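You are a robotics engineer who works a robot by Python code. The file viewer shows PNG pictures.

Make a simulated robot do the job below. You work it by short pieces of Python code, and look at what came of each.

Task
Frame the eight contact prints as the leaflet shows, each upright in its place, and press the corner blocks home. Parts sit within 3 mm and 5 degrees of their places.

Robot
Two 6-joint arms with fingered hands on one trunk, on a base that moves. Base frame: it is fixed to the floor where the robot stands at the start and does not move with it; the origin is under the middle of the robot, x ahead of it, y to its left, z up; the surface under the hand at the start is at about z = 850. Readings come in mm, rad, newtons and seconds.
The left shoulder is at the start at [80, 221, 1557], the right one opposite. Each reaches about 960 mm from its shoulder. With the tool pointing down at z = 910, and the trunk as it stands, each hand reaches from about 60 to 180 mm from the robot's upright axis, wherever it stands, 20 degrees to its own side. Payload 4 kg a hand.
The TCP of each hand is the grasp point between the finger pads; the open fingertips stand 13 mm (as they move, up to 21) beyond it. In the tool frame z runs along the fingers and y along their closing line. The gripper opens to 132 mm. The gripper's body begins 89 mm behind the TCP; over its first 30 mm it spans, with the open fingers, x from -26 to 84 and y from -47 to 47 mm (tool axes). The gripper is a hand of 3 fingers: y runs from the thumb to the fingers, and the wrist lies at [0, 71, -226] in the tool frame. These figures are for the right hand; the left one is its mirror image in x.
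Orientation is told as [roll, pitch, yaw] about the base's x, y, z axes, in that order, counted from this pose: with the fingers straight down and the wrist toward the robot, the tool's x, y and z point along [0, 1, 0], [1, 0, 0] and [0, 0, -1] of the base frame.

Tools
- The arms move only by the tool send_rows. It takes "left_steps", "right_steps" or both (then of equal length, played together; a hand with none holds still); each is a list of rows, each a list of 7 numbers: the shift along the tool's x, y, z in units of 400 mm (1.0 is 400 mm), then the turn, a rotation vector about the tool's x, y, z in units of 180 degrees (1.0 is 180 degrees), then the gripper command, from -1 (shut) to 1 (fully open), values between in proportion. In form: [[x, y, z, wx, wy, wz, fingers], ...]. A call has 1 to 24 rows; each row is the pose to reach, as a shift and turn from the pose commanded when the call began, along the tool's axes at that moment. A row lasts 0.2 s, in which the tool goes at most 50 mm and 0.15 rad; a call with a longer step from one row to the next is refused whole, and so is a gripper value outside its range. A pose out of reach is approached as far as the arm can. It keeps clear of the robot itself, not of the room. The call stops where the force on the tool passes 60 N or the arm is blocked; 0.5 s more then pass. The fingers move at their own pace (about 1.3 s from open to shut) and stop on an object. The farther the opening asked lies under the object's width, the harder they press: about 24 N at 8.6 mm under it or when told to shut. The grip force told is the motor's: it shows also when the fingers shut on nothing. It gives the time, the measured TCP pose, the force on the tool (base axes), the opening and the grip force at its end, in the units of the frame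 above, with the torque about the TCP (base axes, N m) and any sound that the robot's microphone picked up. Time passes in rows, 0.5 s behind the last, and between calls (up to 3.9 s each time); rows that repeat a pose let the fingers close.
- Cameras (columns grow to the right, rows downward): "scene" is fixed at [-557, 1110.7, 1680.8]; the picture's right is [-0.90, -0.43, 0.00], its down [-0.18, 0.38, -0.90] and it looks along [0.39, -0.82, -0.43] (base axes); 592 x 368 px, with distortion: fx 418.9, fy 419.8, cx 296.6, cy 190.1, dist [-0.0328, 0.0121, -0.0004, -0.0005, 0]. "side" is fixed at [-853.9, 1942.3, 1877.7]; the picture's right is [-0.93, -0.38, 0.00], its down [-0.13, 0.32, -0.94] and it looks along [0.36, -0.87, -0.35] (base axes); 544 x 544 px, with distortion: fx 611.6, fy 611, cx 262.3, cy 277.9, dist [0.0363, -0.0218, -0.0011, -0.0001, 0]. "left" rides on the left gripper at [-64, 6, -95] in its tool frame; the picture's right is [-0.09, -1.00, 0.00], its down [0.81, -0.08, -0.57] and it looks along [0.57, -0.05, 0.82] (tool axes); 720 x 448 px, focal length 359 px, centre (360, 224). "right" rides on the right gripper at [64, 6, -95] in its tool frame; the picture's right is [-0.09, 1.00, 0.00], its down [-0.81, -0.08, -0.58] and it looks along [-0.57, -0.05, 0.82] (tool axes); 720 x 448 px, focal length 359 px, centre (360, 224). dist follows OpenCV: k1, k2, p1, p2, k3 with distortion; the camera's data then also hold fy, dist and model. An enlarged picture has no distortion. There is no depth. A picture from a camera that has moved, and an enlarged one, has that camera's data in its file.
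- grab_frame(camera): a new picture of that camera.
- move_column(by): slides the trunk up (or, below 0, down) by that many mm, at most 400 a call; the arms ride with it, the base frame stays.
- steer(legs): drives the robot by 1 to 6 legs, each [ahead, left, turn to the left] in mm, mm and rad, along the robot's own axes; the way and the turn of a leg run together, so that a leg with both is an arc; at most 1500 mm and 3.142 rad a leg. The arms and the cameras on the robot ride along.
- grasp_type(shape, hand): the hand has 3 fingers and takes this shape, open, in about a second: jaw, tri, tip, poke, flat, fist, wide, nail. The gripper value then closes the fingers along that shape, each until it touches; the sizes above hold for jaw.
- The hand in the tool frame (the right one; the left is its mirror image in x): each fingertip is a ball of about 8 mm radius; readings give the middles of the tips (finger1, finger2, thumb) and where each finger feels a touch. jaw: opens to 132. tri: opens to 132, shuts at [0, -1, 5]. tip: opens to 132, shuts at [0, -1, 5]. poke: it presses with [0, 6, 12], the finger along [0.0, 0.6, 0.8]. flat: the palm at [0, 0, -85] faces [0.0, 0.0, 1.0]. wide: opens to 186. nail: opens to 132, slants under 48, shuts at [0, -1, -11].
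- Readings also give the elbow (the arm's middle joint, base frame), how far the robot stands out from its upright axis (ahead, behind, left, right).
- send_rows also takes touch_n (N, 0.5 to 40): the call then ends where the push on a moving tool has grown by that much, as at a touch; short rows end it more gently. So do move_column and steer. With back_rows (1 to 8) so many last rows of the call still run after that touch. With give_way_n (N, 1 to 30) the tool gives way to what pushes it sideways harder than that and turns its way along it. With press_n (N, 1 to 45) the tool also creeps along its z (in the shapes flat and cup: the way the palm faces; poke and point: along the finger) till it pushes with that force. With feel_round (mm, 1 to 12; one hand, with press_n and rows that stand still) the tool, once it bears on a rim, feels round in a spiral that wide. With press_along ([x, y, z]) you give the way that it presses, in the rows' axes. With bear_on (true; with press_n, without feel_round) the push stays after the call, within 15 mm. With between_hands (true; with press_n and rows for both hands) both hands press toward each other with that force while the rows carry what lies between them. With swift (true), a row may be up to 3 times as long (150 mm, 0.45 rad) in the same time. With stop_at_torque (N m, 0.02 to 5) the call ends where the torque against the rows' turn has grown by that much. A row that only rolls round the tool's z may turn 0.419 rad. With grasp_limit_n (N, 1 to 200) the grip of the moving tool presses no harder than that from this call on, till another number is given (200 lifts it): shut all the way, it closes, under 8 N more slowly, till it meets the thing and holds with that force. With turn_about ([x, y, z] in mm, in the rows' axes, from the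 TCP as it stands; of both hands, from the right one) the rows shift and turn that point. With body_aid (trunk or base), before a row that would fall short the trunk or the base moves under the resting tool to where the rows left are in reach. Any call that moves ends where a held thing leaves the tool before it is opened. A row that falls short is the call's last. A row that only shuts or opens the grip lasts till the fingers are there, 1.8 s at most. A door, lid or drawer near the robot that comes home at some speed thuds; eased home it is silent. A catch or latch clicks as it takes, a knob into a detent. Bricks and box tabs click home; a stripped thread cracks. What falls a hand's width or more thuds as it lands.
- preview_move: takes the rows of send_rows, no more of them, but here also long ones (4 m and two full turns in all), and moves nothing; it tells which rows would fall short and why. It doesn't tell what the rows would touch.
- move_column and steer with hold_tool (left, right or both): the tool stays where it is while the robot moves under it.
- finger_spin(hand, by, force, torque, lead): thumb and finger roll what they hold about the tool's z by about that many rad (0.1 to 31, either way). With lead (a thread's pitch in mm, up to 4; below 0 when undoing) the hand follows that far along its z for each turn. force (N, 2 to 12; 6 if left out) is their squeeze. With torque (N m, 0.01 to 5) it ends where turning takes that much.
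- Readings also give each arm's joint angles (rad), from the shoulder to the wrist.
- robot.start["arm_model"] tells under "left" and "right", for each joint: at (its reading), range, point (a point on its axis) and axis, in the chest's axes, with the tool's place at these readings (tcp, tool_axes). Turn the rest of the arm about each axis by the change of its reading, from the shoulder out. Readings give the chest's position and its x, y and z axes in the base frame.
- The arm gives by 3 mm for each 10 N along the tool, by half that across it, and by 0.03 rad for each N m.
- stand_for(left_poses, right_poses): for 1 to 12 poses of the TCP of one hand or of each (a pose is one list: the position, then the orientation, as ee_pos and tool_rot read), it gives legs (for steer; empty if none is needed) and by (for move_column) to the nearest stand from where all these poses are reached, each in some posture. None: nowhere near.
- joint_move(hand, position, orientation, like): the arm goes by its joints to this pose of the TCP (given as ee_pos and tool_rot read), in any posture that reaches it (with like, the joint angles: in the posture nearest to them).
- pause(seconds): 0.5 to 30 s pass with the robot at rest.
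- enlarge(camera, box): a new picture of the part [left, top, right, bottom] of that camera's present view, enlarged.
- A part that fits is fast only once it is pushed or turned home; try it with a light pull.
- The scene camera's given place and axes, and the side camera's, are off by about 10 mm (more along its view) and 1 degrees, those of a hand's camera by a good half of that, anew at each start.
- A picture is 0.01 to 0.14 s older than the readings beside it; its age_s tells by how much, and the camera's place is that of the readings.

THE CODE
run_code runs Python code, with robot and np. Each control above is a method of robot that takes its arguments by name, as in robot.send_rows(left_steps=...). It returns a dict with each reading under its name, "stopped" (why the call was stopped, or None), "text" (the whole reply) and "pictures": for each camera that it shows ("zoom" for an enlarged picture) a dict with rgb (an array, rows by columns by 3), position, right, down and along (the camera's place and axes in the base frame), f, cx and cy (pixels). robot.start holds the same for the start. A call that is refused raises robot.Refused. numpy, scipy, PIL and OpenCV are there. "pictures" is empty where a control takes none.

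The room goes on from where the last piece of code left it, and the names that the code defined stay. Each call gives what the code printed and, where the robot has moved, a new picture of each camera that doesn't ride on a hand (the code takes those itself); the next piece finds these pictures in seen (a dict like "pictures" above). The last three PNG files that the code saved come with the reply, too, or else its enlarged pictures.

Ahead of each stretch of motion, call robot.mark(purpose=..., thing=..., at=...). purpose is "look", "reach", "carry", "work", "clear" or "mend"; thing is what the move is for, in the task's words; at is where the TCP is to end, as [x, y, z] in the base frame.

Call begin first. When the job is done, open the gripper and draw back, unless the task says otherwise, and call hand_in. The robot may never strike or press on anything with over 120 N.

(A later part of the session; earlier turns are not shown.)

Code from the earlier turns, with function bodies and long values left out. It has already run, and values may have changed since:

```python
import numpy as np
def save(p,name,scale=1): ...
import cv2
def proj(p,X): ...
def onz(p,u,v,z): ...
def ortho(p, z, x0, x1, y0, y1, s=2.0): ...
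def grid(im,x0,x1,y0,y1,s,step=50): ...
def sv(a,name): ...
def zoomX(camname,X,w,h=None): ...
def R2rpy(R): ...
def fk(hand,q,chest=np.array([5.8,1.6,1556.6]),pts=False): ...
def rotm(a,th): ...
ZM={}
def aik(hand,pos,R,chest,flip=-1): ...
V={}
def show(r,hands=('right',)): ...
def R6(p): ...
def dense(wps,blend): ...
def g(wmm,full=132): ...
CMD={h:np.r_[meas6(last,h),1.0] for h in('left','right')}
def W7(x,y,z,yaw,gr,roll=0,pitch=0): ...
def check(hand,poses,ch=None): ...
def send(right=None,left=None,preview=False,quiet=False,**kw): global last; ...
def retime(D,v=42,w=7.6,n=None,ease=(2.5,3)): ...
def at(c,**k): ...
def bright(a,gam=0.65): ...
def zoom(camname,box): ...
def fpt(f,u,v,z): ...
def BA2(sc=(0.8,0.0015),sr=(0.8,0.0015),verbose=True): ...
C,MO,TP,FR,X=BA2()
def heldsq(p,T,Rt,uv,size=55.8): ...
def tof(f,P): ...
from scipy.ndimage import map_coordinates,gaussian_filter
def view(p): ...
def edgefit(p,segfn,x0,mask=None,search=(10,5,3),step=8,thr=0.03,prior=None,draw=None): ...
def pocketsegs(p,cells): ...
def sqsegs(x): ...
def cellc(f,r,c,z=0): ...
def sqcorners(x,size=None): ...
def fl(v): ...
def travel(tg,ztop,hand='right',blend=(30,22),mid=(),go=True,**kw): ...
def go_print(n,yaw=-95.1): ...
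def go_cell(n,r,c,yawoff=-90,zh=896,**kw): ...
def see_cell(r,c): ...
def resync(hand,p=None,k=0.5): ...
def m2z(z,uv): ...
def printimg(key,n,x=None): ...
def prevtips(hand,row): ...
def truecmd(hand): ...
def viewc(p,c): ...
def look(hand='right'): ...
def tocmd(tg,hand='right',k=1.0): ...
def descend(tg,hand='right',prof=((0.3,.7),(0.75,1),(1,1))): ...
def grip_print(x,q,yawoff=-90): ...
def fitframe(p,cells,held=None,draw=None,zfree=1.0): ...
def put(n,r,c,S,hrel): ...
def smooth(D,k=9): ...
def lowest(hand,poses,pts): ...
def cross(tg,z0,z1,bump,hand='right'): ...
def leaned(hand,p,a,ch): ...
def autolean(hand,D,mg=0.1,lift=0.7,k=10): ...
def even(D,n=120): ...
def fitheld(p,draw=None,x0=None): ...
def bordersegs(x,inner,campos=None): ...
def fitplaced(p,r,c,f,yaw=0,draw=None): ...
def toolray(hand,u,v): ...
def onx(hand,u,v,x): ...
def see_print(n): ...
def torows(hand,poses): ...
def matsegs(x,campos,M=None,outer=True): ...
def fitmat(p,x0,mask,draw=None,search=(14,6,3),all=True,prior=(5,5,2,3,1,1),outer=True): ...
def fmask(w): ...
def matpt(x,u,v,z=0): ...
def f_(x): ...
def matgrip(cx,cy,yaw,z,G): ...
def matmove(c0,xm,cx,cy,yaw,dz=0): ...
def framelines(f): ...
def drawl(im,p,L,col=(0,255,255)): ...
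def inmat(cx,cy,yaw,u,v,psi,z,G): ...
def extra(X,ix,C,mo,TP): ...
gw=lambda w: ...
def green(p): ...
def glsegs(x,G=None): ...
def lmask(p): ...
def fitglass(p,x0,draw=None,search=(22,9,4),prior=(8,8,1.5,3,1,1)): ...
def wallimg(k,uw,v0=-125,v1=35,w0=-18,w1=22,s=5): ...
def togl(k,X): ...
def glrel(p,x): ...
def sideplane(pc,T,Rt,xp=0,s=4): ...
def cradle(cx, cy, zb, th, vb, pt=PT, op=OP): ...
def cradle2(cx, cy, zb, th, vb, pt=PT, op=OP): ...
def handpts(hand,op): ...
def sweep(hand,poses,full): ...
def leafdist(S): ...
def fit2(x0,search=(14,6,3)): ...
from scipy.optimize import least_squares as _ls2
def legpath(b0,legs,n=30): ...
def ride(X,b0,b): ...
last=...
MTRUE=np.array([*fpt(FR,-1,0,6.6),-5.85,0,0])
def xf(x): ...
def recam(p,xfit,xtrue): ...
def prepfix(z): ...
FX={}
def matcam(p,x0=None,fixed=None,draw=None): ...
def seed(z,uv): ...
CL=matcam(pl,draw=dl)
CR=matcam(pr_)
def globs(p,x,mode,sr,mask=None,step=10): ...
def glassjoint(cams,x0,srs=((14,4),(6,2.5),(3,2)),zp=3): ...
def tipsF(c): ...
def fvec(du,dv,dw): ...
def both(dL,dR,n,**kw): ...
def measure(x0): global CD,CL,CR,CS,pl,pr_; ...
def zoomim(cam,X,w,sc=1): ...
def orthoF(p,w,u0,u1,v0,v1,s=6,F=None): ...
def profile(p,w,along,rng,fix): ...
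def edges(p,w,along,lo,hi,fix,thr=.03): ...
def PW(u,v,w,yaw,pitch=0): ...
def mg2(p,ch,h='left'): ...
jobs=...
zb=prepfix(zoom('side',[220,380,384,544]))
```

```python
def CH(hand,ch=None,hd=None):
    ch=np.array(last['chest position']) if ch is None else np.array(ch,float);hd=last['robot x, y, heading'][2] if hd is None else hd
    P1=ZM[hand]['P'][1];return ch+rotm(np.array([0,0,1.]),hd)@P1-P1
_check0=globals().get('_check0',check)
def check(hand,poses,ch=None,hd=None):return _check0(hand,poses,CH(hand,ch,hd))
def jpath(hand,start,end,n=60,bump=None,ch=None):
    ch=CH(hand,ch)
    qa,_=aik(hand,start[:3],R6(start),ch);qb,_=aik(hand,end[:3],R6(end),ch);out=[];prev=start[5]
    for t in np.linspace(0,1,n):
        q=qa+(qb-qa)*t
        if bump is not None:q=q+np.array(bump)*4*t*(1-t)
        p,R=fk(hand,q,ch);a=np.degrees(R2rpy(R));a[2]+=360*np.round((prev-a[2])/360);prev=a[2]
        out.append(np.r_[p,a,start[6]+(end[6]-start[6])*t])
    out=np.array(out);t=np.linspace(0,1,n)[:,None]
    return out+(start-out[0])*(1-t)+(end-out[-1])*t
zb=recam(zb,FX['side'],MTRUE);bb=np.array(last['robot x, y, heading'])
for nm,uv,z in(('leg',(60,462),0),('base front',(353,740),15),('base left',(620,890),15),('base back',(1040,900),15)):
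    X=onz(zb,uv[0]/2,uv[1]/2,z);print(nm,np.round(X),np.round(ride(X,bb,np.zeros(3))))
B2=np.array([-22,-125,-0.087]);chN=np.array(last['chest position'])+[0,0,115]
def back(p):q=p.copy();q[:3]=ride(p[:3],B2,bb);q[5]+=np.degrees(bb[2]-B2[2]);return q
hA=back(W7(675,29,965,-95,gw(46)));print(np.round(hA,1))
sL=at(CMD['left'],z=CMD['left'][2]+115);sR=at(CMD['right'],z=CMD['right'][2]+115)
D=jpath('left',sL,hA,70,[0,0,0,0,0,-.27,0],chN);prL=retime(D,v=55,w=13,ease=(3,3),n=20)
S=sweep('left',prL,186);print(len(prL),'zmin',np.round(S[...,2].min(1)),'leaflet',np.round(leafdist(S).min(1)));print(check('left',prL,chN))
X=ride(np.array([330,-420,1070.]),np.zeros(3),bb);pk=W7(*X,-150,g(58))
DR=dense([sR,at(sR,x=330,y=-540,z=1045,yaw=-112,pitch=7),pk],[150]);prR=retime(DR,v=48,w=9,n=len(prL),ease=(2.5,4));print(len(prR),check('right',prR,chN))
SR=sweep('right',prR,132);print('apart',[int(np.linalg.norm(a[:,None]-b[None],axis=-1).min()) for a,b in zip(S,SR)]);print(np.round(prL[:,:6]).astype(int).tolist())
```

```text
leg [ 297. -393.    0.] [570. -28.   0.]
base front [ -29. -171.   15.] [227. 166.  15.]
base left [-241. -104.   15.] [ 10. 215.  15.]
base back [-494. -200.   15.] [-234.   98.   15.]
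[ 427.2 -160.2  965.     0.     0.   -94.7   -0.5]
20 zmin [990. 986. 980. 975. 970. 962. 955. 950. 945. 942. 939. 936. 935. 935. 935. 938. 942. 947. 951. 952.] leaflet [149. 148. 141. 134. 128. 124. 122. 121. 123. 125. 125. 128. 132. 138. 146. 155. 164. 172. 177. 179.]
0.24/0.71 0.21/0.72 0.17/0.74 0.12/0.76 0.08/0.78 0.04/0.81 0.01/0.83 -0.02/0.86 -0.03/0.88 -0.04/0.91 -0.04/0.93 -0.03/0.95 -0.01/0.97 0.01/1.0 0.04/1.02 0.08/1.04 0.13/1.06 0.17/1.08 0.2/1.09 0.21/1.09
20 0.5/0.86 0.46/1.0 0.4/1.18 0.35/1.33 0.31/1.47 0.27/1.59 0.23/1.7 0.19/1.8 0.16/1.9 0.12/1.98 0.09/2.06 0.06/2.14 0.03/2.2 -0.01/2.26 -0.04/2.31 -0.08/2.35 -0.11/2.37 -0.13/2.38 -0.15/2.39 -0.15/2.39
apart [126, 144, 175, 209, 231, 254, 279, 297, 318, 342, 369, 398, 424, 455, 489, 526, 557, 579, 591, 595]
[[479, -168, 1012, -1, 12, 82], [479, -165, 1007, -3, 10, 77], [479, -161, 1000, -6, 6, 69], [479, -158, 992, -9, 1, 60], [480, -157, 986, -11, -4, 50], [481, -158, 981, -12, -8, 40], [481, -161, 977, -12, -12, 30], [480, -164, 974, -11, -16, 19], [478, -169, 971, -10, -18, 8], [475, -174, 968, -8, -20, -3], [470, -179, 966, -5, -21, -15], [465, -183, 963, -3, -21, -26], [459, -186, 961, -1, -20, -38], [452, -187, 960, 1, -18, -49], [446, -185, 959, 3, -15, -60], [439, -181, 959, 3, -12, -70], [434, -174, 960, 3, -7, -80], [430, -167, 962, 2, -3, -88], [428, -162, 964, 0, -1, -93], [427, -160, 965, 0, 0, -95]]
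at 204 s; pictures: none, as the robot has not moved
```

```python
D=jpath('left',sL,hA,70,[0,0,0,0,0,-.12,0],chN);prL=retime(D,v=55,w=13,ease=(3,3),n=20)
X=ride(np.array([350,-420,1015.]),np.zeros(3),bb);pk=W7(*X,-172,g(58))
DR=dense([sR,at(sR,x=330,y=-540,z=1015,yaw=-120,pitch=6),pk],[150]);prR=retime(DR,v=48,w=9,n=len(prL),ease=(2.5,4))
print(len(prL),len(prR),check('left',prL,chN));print(check('right',prR,chN))
robot.mark(purpose="clear",thing="glass",at=[479,-169,1014])
r=robot.move_column(by=115);last=r;show(r,['left','right'])
for h in('left','right'):CMD[h][2]+=115;truecmd(h)
txt=robot.preview_move(left_steps=torows('left',prL),right_steps=torows('right',prR))['text'];print(txt)
if 'fall short' not in txt:
    robot.mark(purpose="reach",thing="long rail",at=[675,29,878])
    r=send(left=prL,right=prR,swift=True)
    b0=np.array(r['robot x, y, heading']);d_=ride(np.r_[B2[:2],0],b0,np.zeros(3));print(d_)
    if r['stopped'] is None:
        r=robot.steer(legs=[[float(d_[0]),float(d_[1]),0.0]]);last=r;show(r,['left','right'])
        b1=np.array(r['robot x, y, heading'])
        for h in('left','right'):CMD[h][:3]=ride(CMD[h][:3],b0,b1);CMD[h][5]+=np.degrees(b1[2]-b0[2]);truecmd(h)
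        p=look('left');save(p,'a.png');save(zoomX('side',[600,-150,900],130),'b.png',2)
```

```text
20 20 0.25/0.71 0.23/0.72 0.21/0.74 0.19/0.76 0.17/0.79 0.15/0.81 0.13/0.83 0.12/0.86 0.11/0.88 0.11/0.9 0.11/0.93 0.11/0.95 0.12/0.97 0.13/0.99 0.14/1.01 0.15/1.04 0.17/1.06 0.19/1.08 0.2/1.09 0.21/1.09
0.5/0.86 0.47/1.0 0.44/1.18 0.41/1.34 0.39/1.47 0.37/1.59 0.35/1.69 0.33/1.79 0.32/1.88 0.3/1.96 0.29/2.04 0.28/2.11 0.27/2.17 0.26/2.22 0.25/2.27 0.24/2.3 0.22/2.32 0.21/2.34 0.21/2.34 0.21/2.34
t 206.5 stopped None chest [-262.8, -317.8, 1427.7] base [-269.0, -317.7, -0.082]
  left [478.6, -167.9, 1014.4] [ 0.06 13.01 84.11] F [-0.4, -0.9, 0.1] M [0.01, 0.02, -0.01] w 58.9 gf 0.1
   tips [[-11.0, 36.8, 4.7], [11.7, 37.0, 5.4], [0.2, -38.8, 3.3]] q [0.162, 0.909, 0.0, 0.752, 0.93, -1.773, 1.527]
  right [457.2, -384.2, 1008.1] [  0.11  13.01 -96.09] F [0.5, 0.6, 0.9] M [-0.02, 0.0, -0.02] w 58.1 gf 0.0
   tips [[12.2, 37.1, 4.9], [-11.9, 36.7, 5.1], [0.0, -37.7, 3.6]] q [-0.141, 0.84, 0.0, 0.867, 0.909, -1.513, 1.777]
truecmd [ 480.   -168.14 1015.01   -0.     13.     83.96] was [ 478.97 -169.12 1014.31    0.01   13.     83.97] rms 0.25
truecmd [ 457.3  -385.27 1008.62    0.22   13.09  -95.92] was [ 457.35 -385.2  1008.6     0.22   13.09  -95.92] rms 0.3
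every row is in reach
left fingertips at the last pose, as now bent (base frame): [[412.0, -196.0, 960.0], [436.0, -198.0, 960.0], [430.0, -121.0, 961.0]]
right fingertips at the last pose, as now bent (base frame): [[11.0, -782.0, 1010.0], [7.0, -758.0, 1010.0], [83.0, -760.0, 1011.0]]
right meas-cmd [-0.52 -0.64  1.5  -0.17 -0.23  0.11]
left meas-cmd [ 0.78  0.32  0.4  -0.17  0.06  0.  ]
t 211.6 stopped None chest [-266.6, -319.1, 1429.1] base [-269.0, -317.7, -0.082]
  right [44.9, -765.6, 1016.5] [  -0.17   -0.23 -171.89] F [-0.6, 0.4, 0.7] M [-0.04, -0.03, -0.02] w 58.0 gf 0.0
   tips [[12.2, 37.1, 4.9], [-11.9, 36.7, 5.1], [0.0, -37.7, 3.6]] q [0.827, -0.086, 0.0, 2.354, 0.611, -1.822, 2.389]
  left [428.0, -159.9, 965.4] [ -0.17   0.06 -94.71] F [-0.7, -0.7, 0.5] M [0.0, 0.01, 0.0] w 46.6 gf 0.1
   tips [[-11.9, 30.7, 4.9], [10.9, 30.9, 5.0], [-0.4, -32.1, 4.0]] q [-0.131, 0.674, 0.0, 1.107, -0.717, -1.813, -1.611]
  * left joints allow a turn about the tool's z of [1.396, -0.349]
  * right joints allow a turn about the tool's z of [0.698, -0.349]
[230.38635335 212.28381518   0.        ]
t 214.1 stopped None chest [-22.6, -131.9, 1428.3] base [-28.7, -133.8, -0.074]
  left [670.9, 29.4, 962.9] [ -0.29   0.06 -94.6 ] F [-0.5, -0.9, 0.1] M [-0.01, -0.02, 0.01] w 46.6 gf 0.0
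   tips [[-11.9, 30.7, 4.9], [10.9, 30.9, 5.0], [-0.4, -32.1, 4.0]] q [-0.129, 0.674, 0.0, 1.105, -0.717, -1.812, -1.611]
  right [289.2, -577.1, 1015.6] [  -0.11   -0.34 -171.83] F [-0.3, 1.0, -0.2] M [0.02, 0.01, 0.02] w 58.0 gf 0.0
   tips [[12.2, 37.1, 4.9], [-11.9, 36.7, 5.1], [0.0, -37.7, 3.6]] q [0.826, -0.086, 0.0, 2.354, 0.611, -1.822, 2.391]
truecmd [670.55  28.74 965.04  -0.17   0.08 -94.57] was [666.24  29.25 965.     0.     0.   -94.26] rms 0.2
truecmd [ 288.69 -577.48 1015.07   -0.11   -0.2  -171.82] was [ 289.29 -578.53 1015.      0.      0.   -171.54] rms 0.24
L76 read-cmd [ 0.4  0.7 -2.1] [-0.2  2.1 -0.4] cam-cmd [ 1.   1.3 -0.8] [ 0.2 -0.   1.3]
at 214 s; pictures: scene, side, a.png, b.png
```

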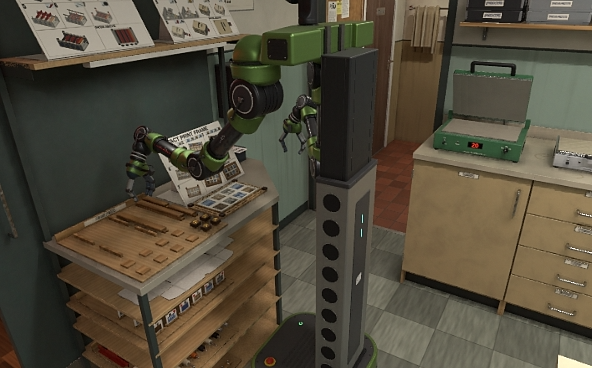

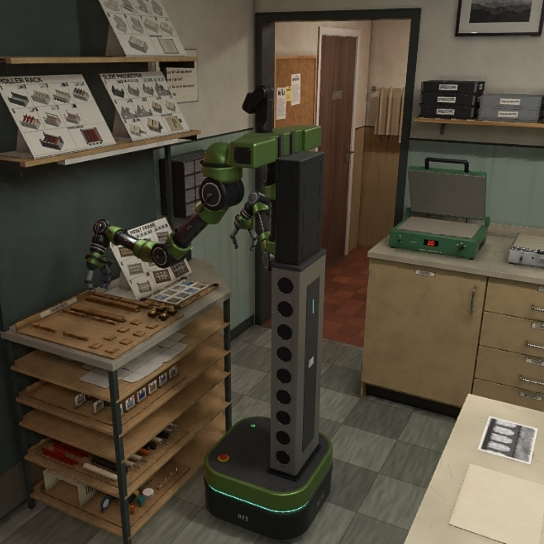

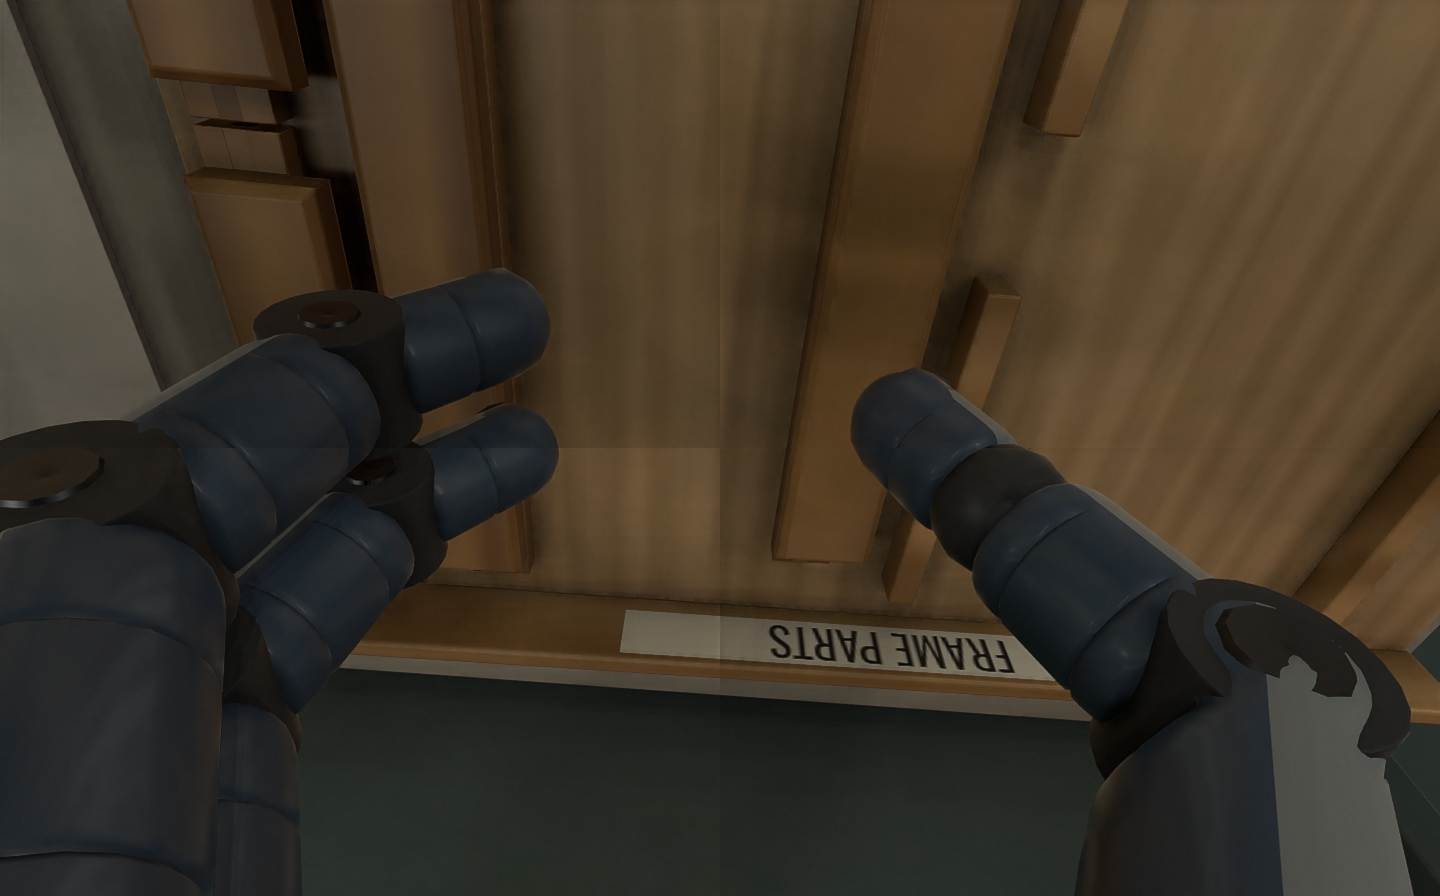

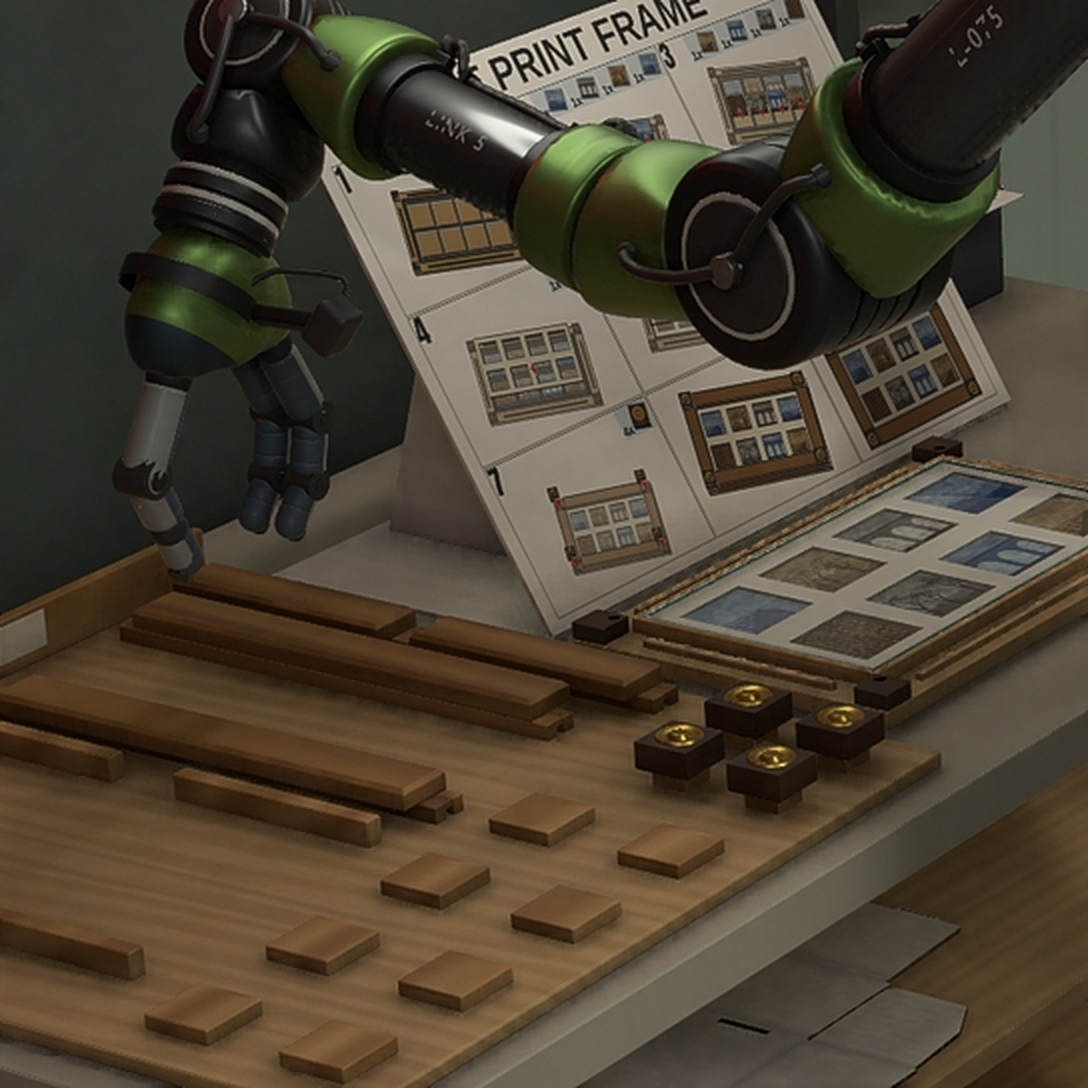

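```python
p76=p;p59=viewc(V['R59'],V['R59']['est']);p46=viewc(V['L46'],V['L46']['est'])
box=(500,860,-130,150)
ims=[bright(grid(ortho(q,875,*box,2),*box,2,20),.6) for q in(p76,p59,p46)]
sv(np.hstack(ims),'a.png')
z0=robot.start['pictures']['side'];z1=seen['side']
u,v=proj(z0,[620,0,870])[0]
crop=lambda z:cv2.resize(bright(np.asarray(z['rgb'])[int(v-35):int(v+35),int(u-70):int(u+70)]),None,fx=7,fy=7,interpolation=cv2.INTER_CUBIC)
sv(np.vstack([crop(z0),crop(z1)]),'b.png')
```

```text
at 214 s; pictures: a.png, b.png
```

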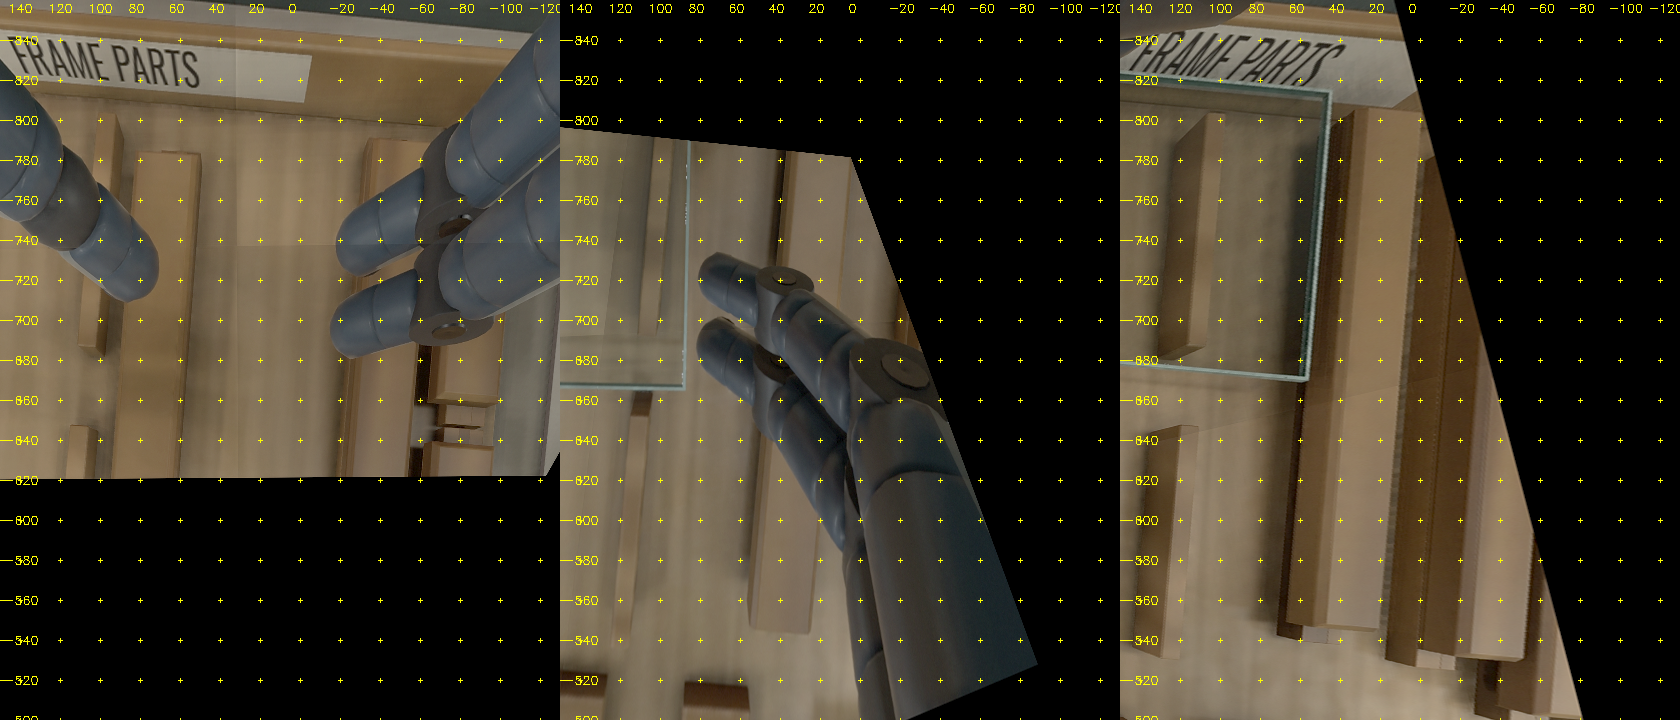

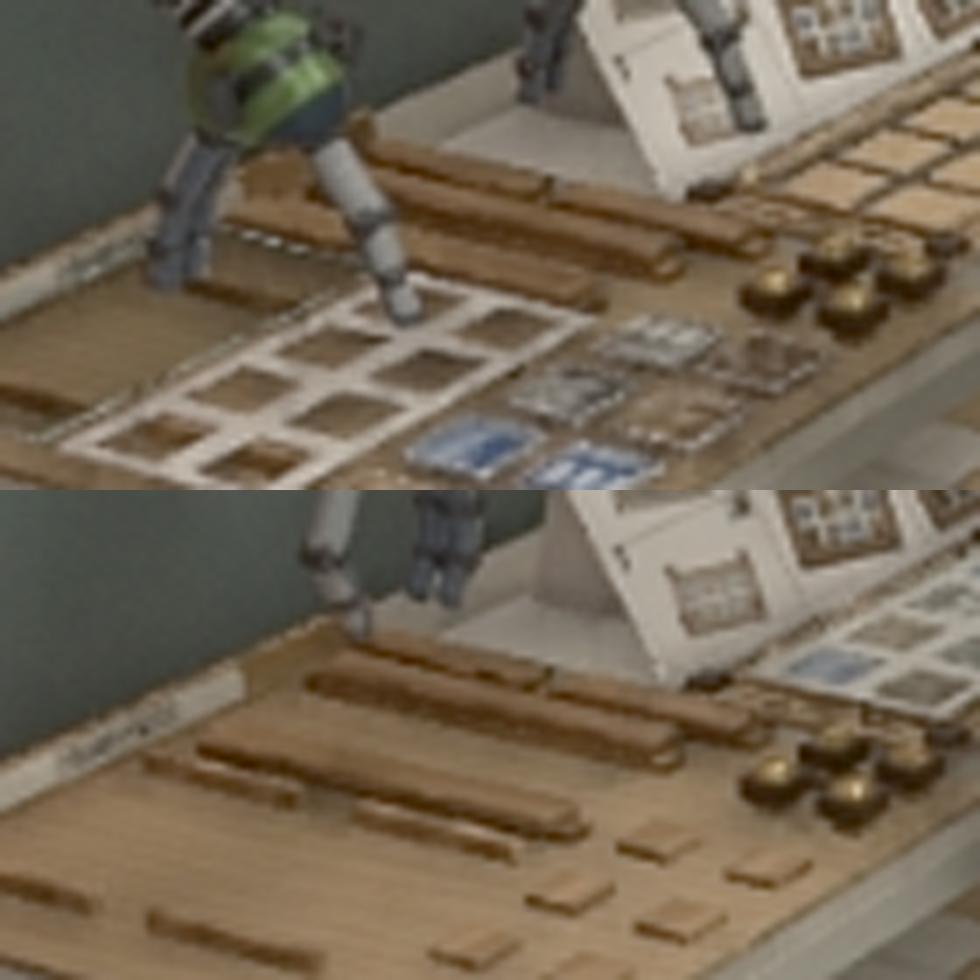

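```python
def enh(a,lo=1,hi=99.5):
    a=a.astype(float);l=np.log(a+6);m=a.sum(2)>20;lo_,hi_=np.percentile(l.mean(2)[m],[lo,hi]);return np.clip((l-lo_+.15)/(hi_-lo_+.4)*255,0,255).astype(np.uint8)
I=np.asarray(p76['rgb'])
sv(cv2.resize(enh(I[0:300,130:560]),None,fx=3,fy=3,interpolation=cv2.INTER_CUBIC),'a.png')
sv(np.hstack([cv2.resize(enh(I[0:300,800:1060]),None,fx=3,fy=3,interpolation=cv2.INTER_CUBIC),cv2.resize(enh(I[450:600,750:900]),None,fx=6,fy=6,interpolation=cv2.INTER_CUBIC)]),'b.png')
I2=np.asarray(V['L74']['rgb']);sv(cv2.resize(enh(I2[100:360,0:260]),None,fx=4,fy=4,interpolation=cv2.INTER_CUBIC),'c.png')
```

```text
at 214 s; pictures: a.png, b.png, c.png
```

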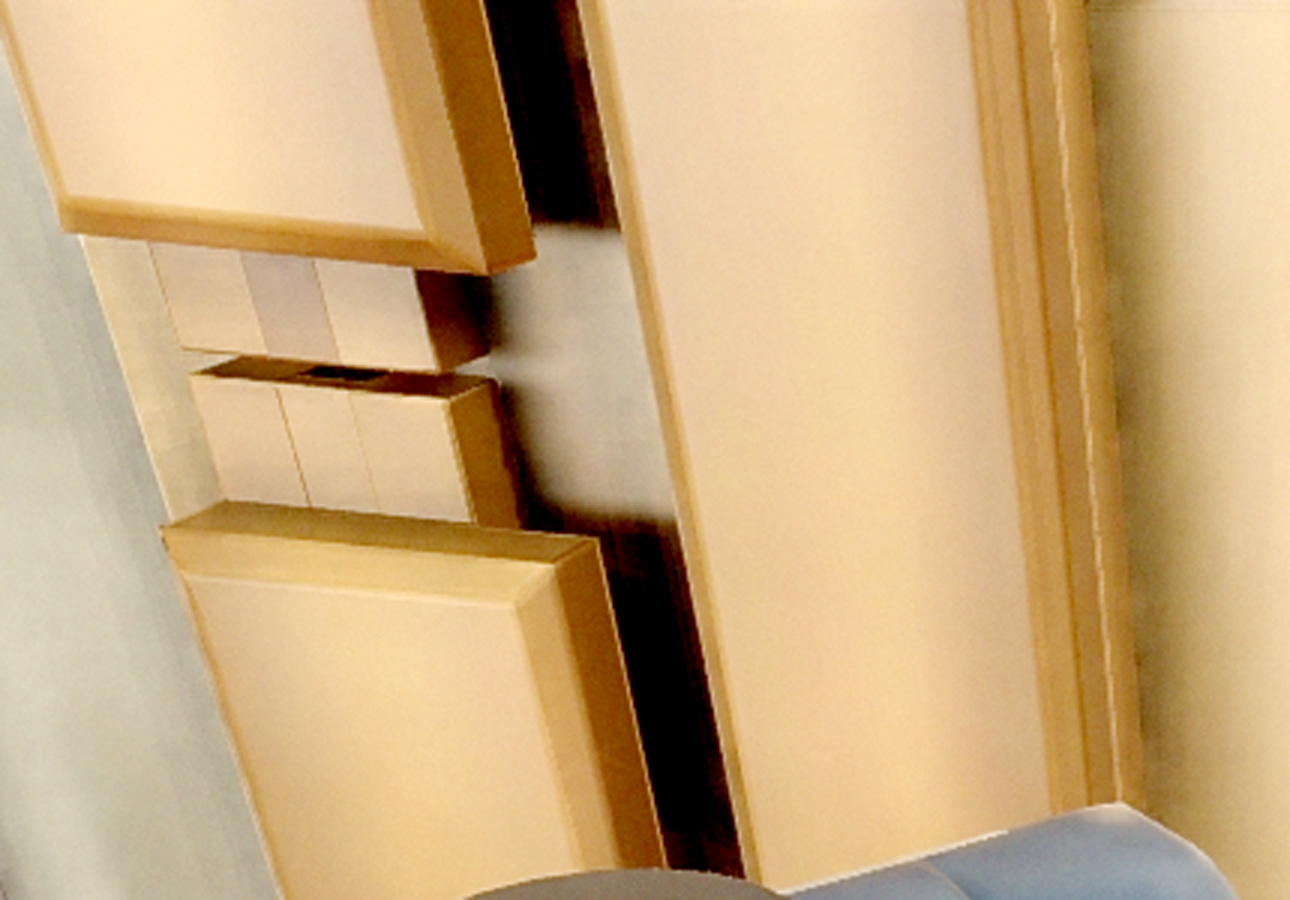

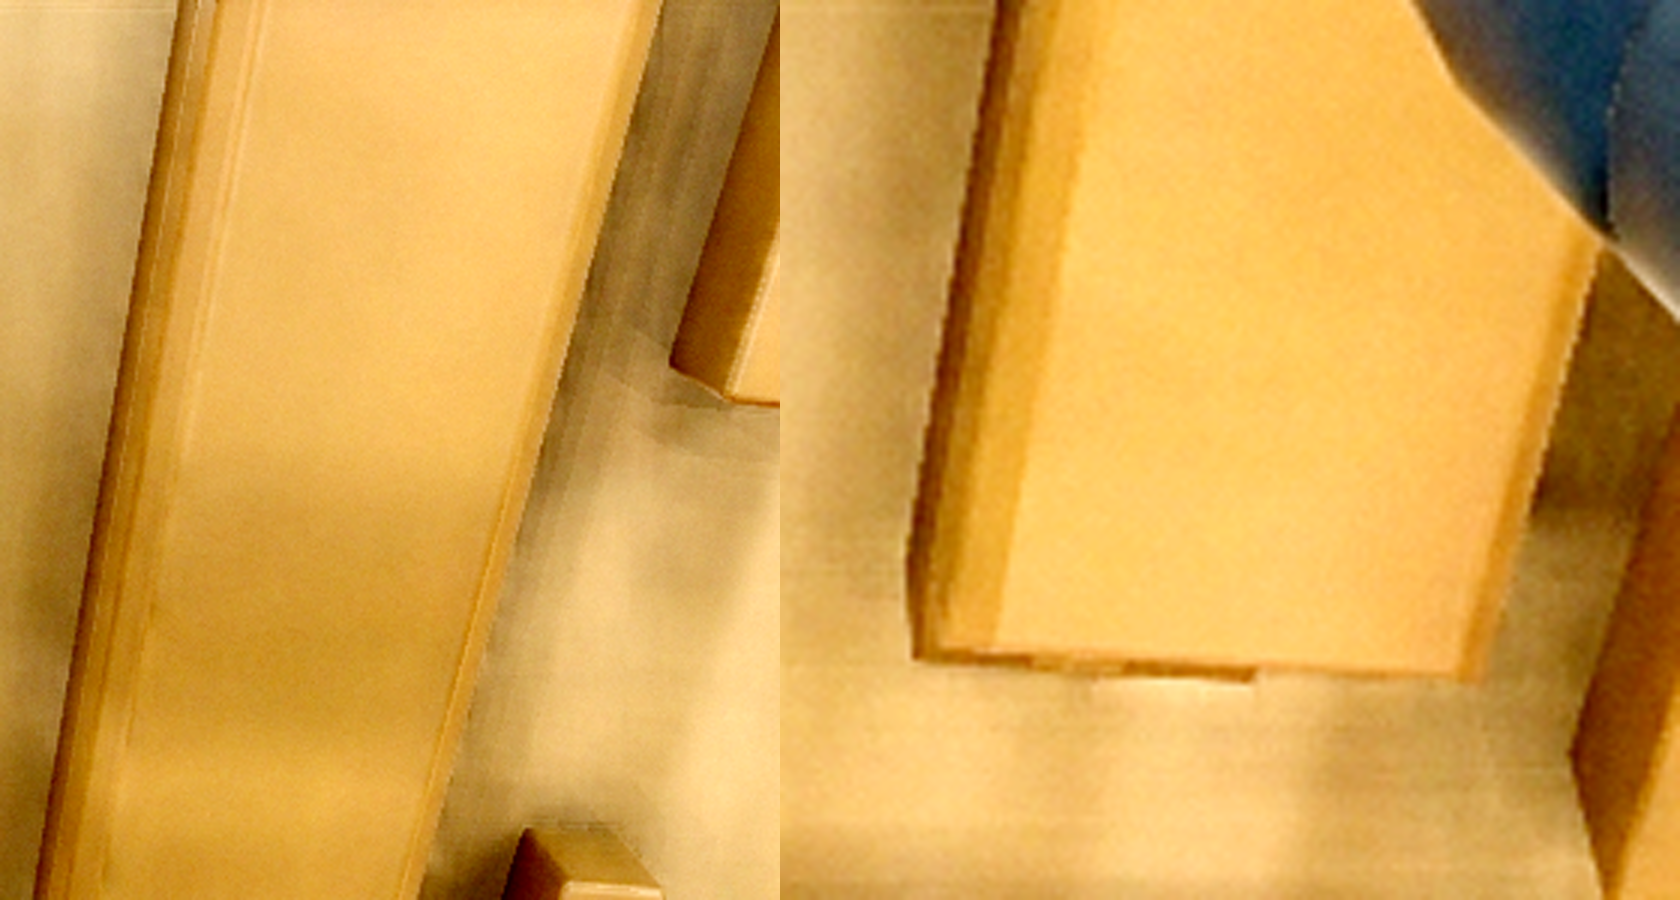

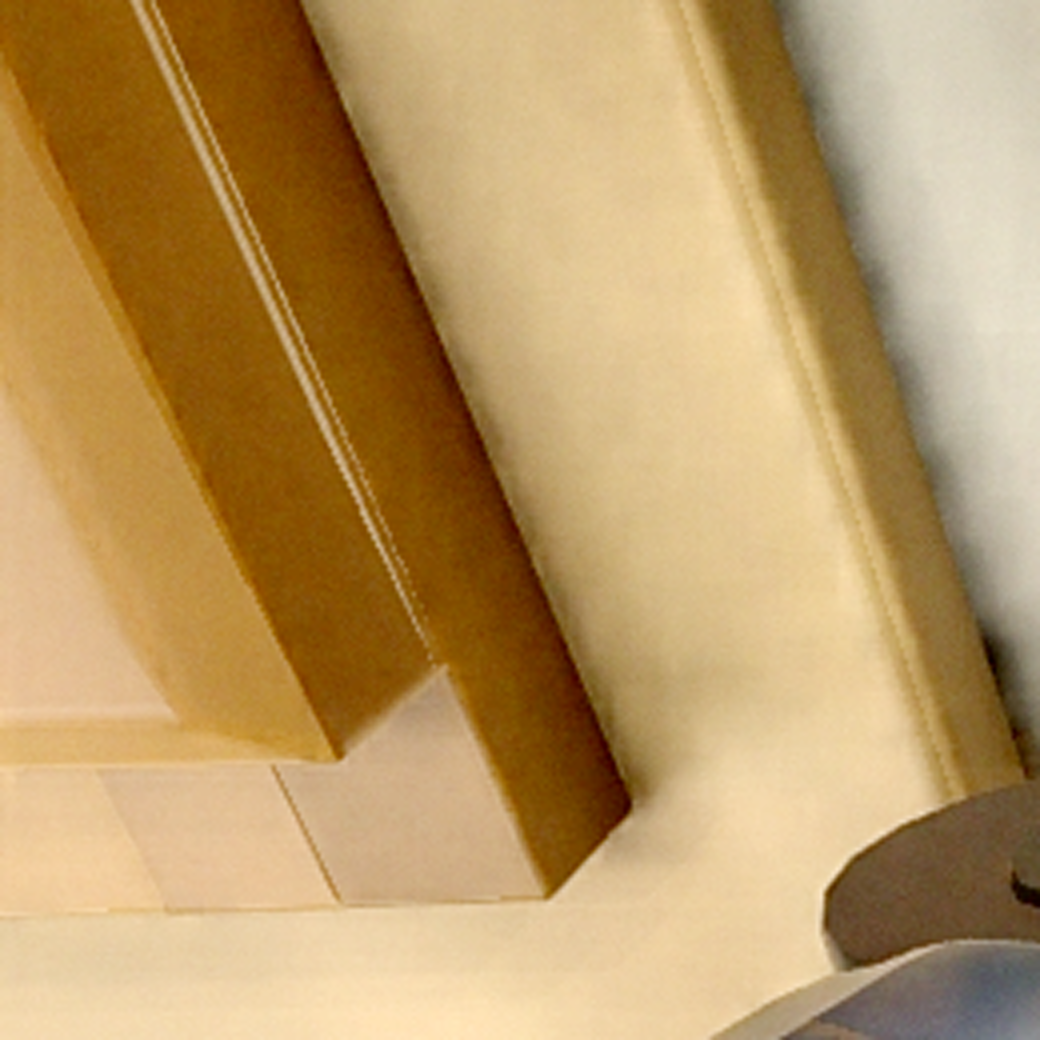

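```python
names=['fw','hf','tc','hc','H','c','tab','gr','Lf','to']
d0=dict(fw=10,hf=8.4,tc=21,hc=16.1,H=18.6,c=2.5,tab=10,gr=2.5,Lf=78.5,to=10)
A_=lambda x,y:(130+(x+.5)/3-.5,(y+.5)/3-.5);C_=lambda x,y:((x+.5)/4-.5,100+(y+.5)/4-.5)
def KP(d,e,nm):
    Lf,Lc=d['Lf'],d['Lf']-d['tab']
    return {'tt-':(e*Lf,-d['fw'],d['hf']),'tt+':(e*Lf,d['fw'],d['hf']),'tb+':(e*Lf,d['fw'],0),'tb-':(e*Lf,-d['fw'],0),'g-':(e*Lf,-d['gr'],d['hf']),'g+':(e*Lf,d['gr'],d['hf']),
     'cb-':(e*Lc,-d['to'],d['hf']),'cb+':(e*Lc,d['tc'],d['hf']),'cl+':(e*Lc,d['tc'],d['hc']),'cl-':(e*Lc,-d['to'],d['hc']),'ct+':(e*(Lc-d['c']),d['tc']-d['c'],d['H']),'ct-':(e*(Lc-d['c']),-d['to']+d['c'],d['H'])}[nm]
OB=[(p76,2,-1,k,A_(*v)) for k,v in{'tt-':(190,374),'tt+':(450,399),'tb+':(490,378),'g-':(279,388),'g+':(349,393),'cb-':(221,500),'cb+':(599,539),'cl+':(556,565),'cl-':(162,527),'ct+':(515,607),'ct-':(185,574)}.items()]
OB+=[(p76,1,1,k,A_(*v)) for k,v in{'tt-':(181,349),'tt+':(440,372),'tb+':(490,353),'g-':(263,356),'g+':(339,363),'cl+':(487,276),'cb+':(535,260),'cl-':(62,232),'ct+':(422,237),'ct-':(66,196)}.items()]
OB+=[(CL,1,-1,k,C_(*v)) for k,v in{'tt-':(549,898),'tb-':(632,806),'cl-':(338,762),'cb-':(443,664),'ct-':(183,720),'g-':(342,904),'g+':(165,912)}.items()]
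def rr(x):
    d=dict(zip(names,x));out=[]
    for cam,i,e,k,uv in OB:
        px,py,th=x[10+3*(i-1):13+3*(i-1)];X=matpt([px,py,858,th,0,0],*KP(d,e,k));out+=list(proj(cam,X)[0]-uv)
    return np.array(out)
s=_ls2(rr,[d0[k] for k in names]+[570,-80,-5,725,-94,-5],loss='soft_l1');print({k:round(v,2) for k,v in zip(names,s.x)},np.round(s.x[10:],2),'rms',np.sqrt(np.mean(s.fun**2)).round(2))
print(np.round(s.fun.reshape(-1,2),1).tolist())
```

```text
{'fw': np.float64(9.99), 'hf': np.float64(8.62), 'tc': np.float64(20.81), 'hc': np.float64(17.29), 'H': np.float64(19.73), 'c': np.float64(2.61), 'tab': np.float64(9.66), 'gr': np.float64(2.89), 'Lf': np.float64(77.85), 'to': np.float64(10.11)} [569.64 -80.88  -5.07 726.89 -94.79  -5.2 ] rms 0.96
[[-0.3, 0.9], [-3.0, 1.2], [1.0, 1.0], [-0.0, -0.7], [1.0, 0.1], [1.3, -0.1], [0.7, -0.5], [-1.1, 0.3], [-0.5, -0.1], [-0.7, -1.1], [0.3, -0.8], [-1.0, -0.4], [-2.9, 0.5], [-2.0, -0.1], [1.7, 0.3], [0.9, 0.5], [-0.6, -0.5], [1.7, -1.2], [0.3, -0.4], [0.7, 0.1], [-0.3, 1.3], [-0.0, 0.4], [0.8, 0.4], [0.2, -0.7], [1.5, 0.2], [-0.8, -0.5], [-0.7, 0.5], [-0.3, -0.1]]
at 214 s; pictures: none, as the robot has not moved
```

```python
RD=dict(fw=10,hf=8.6,tc=20.8,hc=17.2,H=19.7,c=2.55,tab=9.7);RL={'long':139.1,'short':78.1}
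def railsegs(x,kind,cam,x0):
    R0,t0=xf(x0);c_=R0.T@(np.array(cam['position'])-t0);R,t_=xf(x);d=RD;Lf=RL[kind];Lc=Lf-d['tab'];S=[]
    seg=lambda a,b:S.append((t_+R@np.array(a,float),t_+R@np.array(b,float)))
    for tt,sg in((-d['fw'],-1),(d['tc'],1)):
        seg((-Lc+3,tt-sg*d['c'],d['H']),(Lc-3,tt-sg*d['c'],d['H']))
        if sg*(c_[1]-tt)+(c_[2]-d['hc'])>20:seg((-Lc,tt,d['hc']),(Lc,tt,d['hc']))
        if sg*(c_[1]-tt)>25:seg((-Lc,tt,0 if sg<0 else d['hf']),(Lc,tt,0 if sg<0 else d['hf']))
    for e in(1,-1):
        seg((e*(Lc-d['c']),-d['fw']+d['c'],d['H']),(e*(Lc-d['c']),d['tc']-d['c'],d['H']))
        if e*c_[0]-Lc+(c_[2]-d['hc'])>40:
            seg((e*Lc,-d['fw'],d['hc']),(e*Lc,d['tc'],d['hc']));seg((e*Lf,-d['fw'],d['hf']),(e*Lf,d['fw'],d['hf']))
    return S
def edgefit2(p,segfn,x0,mask=None,search=(8,4,3),step=8,thr=.025,prior=(5,5,1,2,.5,.5),draw=None):
    if 'lrgb' not in p:p['lrgb']=np.stack([gaussian_filter(np.log(np.asarray(p['rgb'])[...,k].astype(float)+8),.8) for k in range(3)])
    x=np.array(x0,float);G=p['lrgb'];H,W=G.shape[1:]
    for sr in search:
        obs=[]
        for i,(A,B) in enumerate(segfn(x)):
            ts=np.linspace(.05,.95,int(np.clip(np.linalg.norm(B-A)/3,9,70)))
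            for t_ in ts:
                X=A+(B-A)*t_
                if (X-p['position'])@p['along']<25:continue
                q,q2=proj(p,[X,X+(B-A)*.01]);tn=(q2-q)/np.linalg.norm(q2-q);n=np.array([-tn[1],tn[0]]);o=np.arange(-sr-1,sr+1.01,.5);e=np.array([q+n*o[0],q+n*o[-1]])
                if e.min()<3 or e[:,0].max()>W-4 or e[:,1].max()>H-4:continue
                if mask is not None and mask[e[:,1].astype(int),e[:,0].astype(int)].any():continue
                if W==1440 and(abs(q[0]-719.5)<sr+3 and abs(n[0])>.7 or abs(q[1]-447.5)<sr+3 and abs(n[1])>.7):continue
                pf=np.array([np.mean([map_coordinates(G[c],[q[1]+n[1]*o+tn[1]*k,q[0]+n[0]*o+tn[0]*k],order=1) for k in(-3,-1,1,3)],0) for c in range(3)])
                gr=np.sqrt(((pf[:,2:]-pf[:,:-2])**2).mean(0));j=np.argmax(gr)
                if j in(0,len(gr)-1) or gr[j]<thr:continue
                den=gr[j-1]-2*gr[j]+gr[j+1];obs.append((i,t_,q+n*(o[j+1]+(.25*(gr[j-1]-gr[j+1])/den if den<0 else 0)),n))
        if len(obs)<6:print('too few edges');return x,None
        I=np.array([o[0] for o in obs]);Ts=np.array([o[1] for o in obs]);Q=np.array([o[2] for o in obs]);N=np.array([o[3] for o in obs])
        def f(y):
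            S_=np.array(segfn(y));A=S_[I,0];B=S_[I,1];return np.r_[((proj(p,A+(B-A)*Ts[:,None])-Q)*N).sum(1),(y-np.array(x0))/np.array(prior)]
        s=_ls2(f,x,loss='soft_l1',f_scale=.7,x_scale='jac');x=s.x
    e=s.fun[:len(obs)]
    if draw is not None:
        for A,B in segfn(x):
            Z=np.linspace(A,B,40);Z=Z[(Z-p['position'])@p['along']>25]
            if len(Z)>1:cv2.polylines(draw,[np.round(np.clip(proj(p,Z),-1e4,1e4)*16).astype(np.int32)],False,(255,255,0),1,cv2.LINE_AA,4)
        for q,e_ in zip(Q,e):cv2.circle(draw,tuple(np.round(q).astype(int).tolist()),1,(0,255,0) if abs(e_)<1.5 else (255,0,0),-1)
    return x,[(int(i),int((I==i).sum()),round(float(np.median(e[I==i])),1)) for i in np.unique(I)]
def fitrail(p,x0,kind,draw=None,**k):
    x0=np.array(x0,float);return edgefit2(p,lambda y:railsegs(y,kind,p,x0),x0,lmask(p),draw=draw,**k)
d=bright(np.asarray(p76['rgb'])).copy();RP={}
for nm,x0,kind in(('A',[655.5,69.5,858,-5.6,0,0],'long'),('B',[661,-36.3,858,175,0,0],'long'),('sh1',[569.6,-80.9,858,-5.07,0,0],'short'),('sh2',[726.9,-94.8,858,-5.2,0,0],'short')):
    RP[nm],info=fitrail(p76,x0,kind,d,prior=(5,5,.1,2,.05,.05),search=(6,4,3));print(nm,np.round(RP[nm],2),info)
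sv(d,'a.png')
```

```text
A [654.72  70.03 858.    -6.62   0.    -0.  ] [(0, 32, -0.7), (1, 29, 0.3), (2, 11, 0.4), (3, 13, 0.6), (4, 23, -0.4), (5, 9, -0.2)]
B [660.52 -36.08 858.01 175.24  -0.03   0.  ] [(0, 20, 0.1), (1, 20, 0.4), (2, 14, -0.9), (3, 16, -0.1), (4, 17, 0.6), (8, 9, 0.1)]
sh1 [569.4  -80.98 857.99  -5.1    0.     0.  ] [(0, 2, 1.2), (1, 3, -0.1), (2, 3, -0.4), (3, 4, 0.1), (4, 4, -0.0), (5, 9, 2.0), (6, 10, -0.5), (7, 8, -0.0)]
sh2 [727.16 -93.96 858.03  -4.31  -0.     0.02] [(0, 4, -2.7), (1, 5, 0.4), (2, 4, 1.1), (3, 5, 0.5), (4, 8, -0.3), (6, 9, -0.6), (7, 9, 0.0), (8, 8, 1.0)]
at 214 s; pictures: a.png
```

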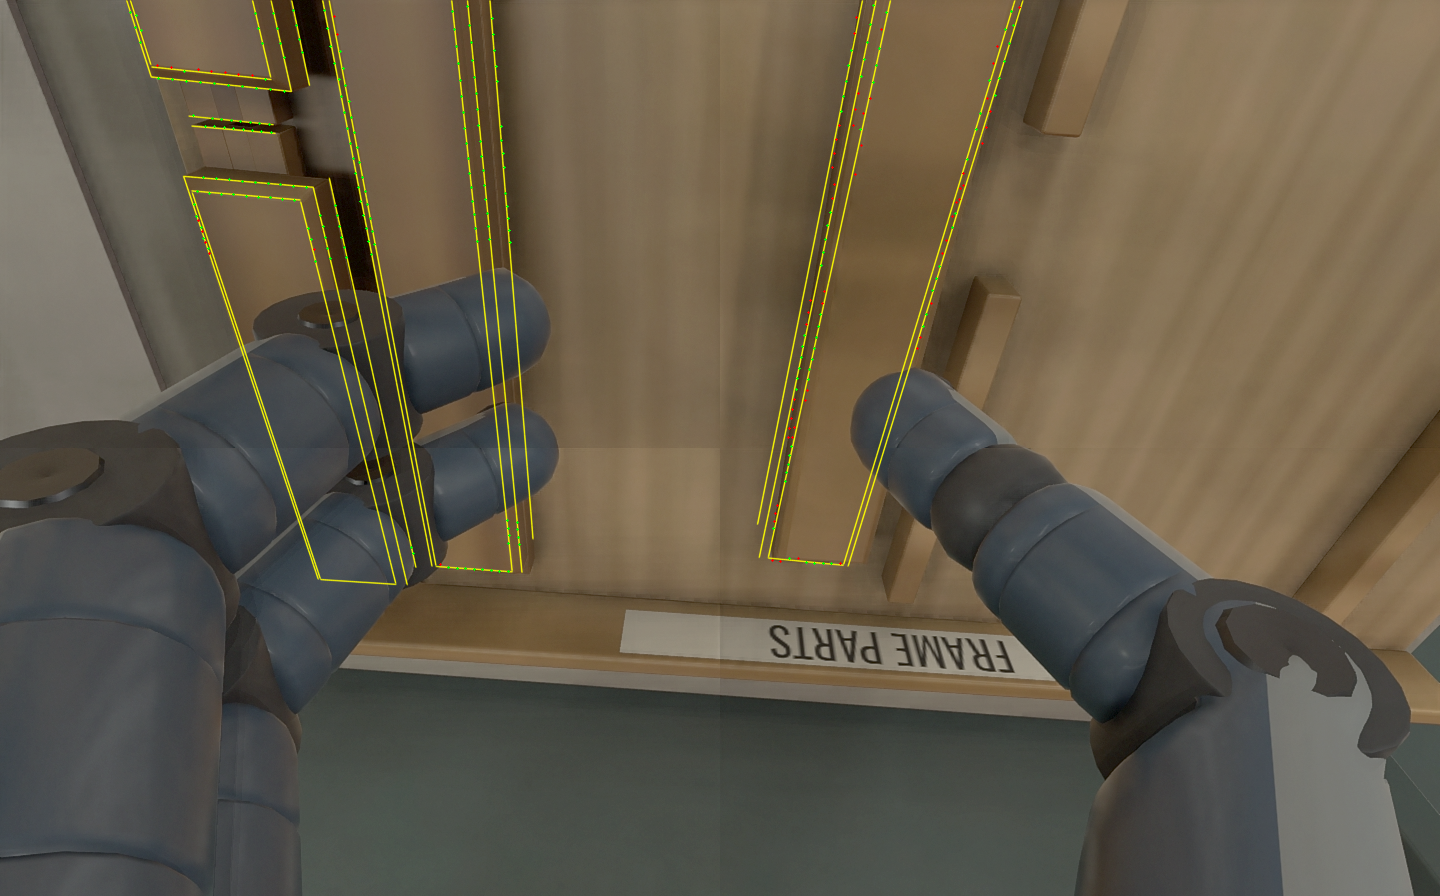

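```python
def gradmaps(p):
    if 'gx' not in p:
        L=np.stack([gaussian_filter(np.log(np.asarray(p['rgb'])[...,k].astype(float)+8),1.2) for k in range(3)]).mean(0);p['gy'],p['gx']=np.gradient(L)
    return p['gx'],p['gy']
def coarse(p,x0,kind,mask,dt=5,dth=2.5,ds=6):
    gx_,gy_=gradmaps(p);H,W=gx_.shape;S=railsegs(x0,kind,p,x0);R0,t0=xf(x0)
    def pts(long):
        P_=[];N_=[]
        for A,B in S:
            if (abs((B-A)@R0[:,0])>40)!=long:continue
            Z=np.linspace(A,B,60 if long else 14)[1:-1];Z=Z[(Z-p['position'])@p['along']>25]
            if not len(Z):continue
            q=proj(p,Z);q2=proj(p,Z+(B-A)*.01);tn=(q2-q)/np.linalg.norm(q2-q,axis=1)[:,None]
            ok=(q.min(1)>5)&(q[:,0]<W-5)&(q[:,1]<H-5);ok[ok]&=mask[q[ok,1].astype(int),q[ok,0].astype(int)]==0
            P_+=list((Z[ok]-t0)@R0);N_+=list(np.stack([-tn[ok,1],tn[ok,0]],-1))
        return np.array(P_),np.array(N_)
    def score(x,P_,N_):
        R,t_=xf(x);q=proj(p,t_+P_@R.T).T[::-1]
        return np.sqrt(np.abs(map_coordinates(gx_,q,order=1)*N_[:,0]+map_coordinates(gy_,q,order=1)*N_[:,1])).mean()
    P_,N_=pts(True);piv=P_[:,0].mean();c=[]
    for a in np.arange(-dt,dt+.01,.25):
        for b in np.arange(-dth,dth+.01,.2):
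            x=x0.copy();x[3]+=b;x[:3]+=R0[:,1]*(a-piv*np.radians(b));c.append((score(x,P_,N_),x))
    x1=max(c,key=lambda z:z[0])[1];P_,N_=pts(False)
    if len(P_) and ds:x1=max([(score(x,P_,N_),x) for x in[np.r_[x1[:3]+R0[:,0]*a,x1[3:]] for a in np.arange(-ds,ds+.01,.25)]],key=lambda z:z[0])[1]
    return x1
def fitrail(p,x0,kind,draw=None,dt=5,dth=2.5,ds=4,**k):
    x0=np.array(x0,float);m=lmask(p);x1=coarse(p,x0,kind,m,dt,dth,ds);k.setdefault('search',(3,2.5))
    return edgefit2(p,lambda y:railsegs(y,kind,p,x0),x1,m,draw=draw,**k)
d=bright(np.asarray(p76['rgb'])).copy()
for nm,x0,kind in(('A',[655.5,69.5,858,-5.,0,0],'long'),('B',[661,-36.3,858,175,0,0],'long')):
    RP[nm],info=fitrail(p76,x0,kind,d,prior=(5,5,.1,2,.05,.05));print(nm,np.round(RP[nm],2),info)
RP['sh1']=np.array([569.6,-80.9,858,-5.07,0,0]);RP['sh2']=np.array([726.9,-94.8,858,-5.1,0,0])
sv(d,'a.png')
```

```text
A [653.61  70.93 858.06  -4.37  -0.31  -0.01] [(0, 33, -0.6), (1, 44, 0.8), (2, 44, -0.5), (3, 31, -1.4), (4, 29, 0.5), (5, 7, 0.3)]
B [660.51 -36.07 858.02 175.24  -0.03   0.  ] [(0, 20, 0.1), (1, 20, 0.4), (2, 17, -0.9), (3, 16, -0.1), (4, 17, 0.6), (8, 9, 0.1)]
at 214 s; pictures: a.png
```

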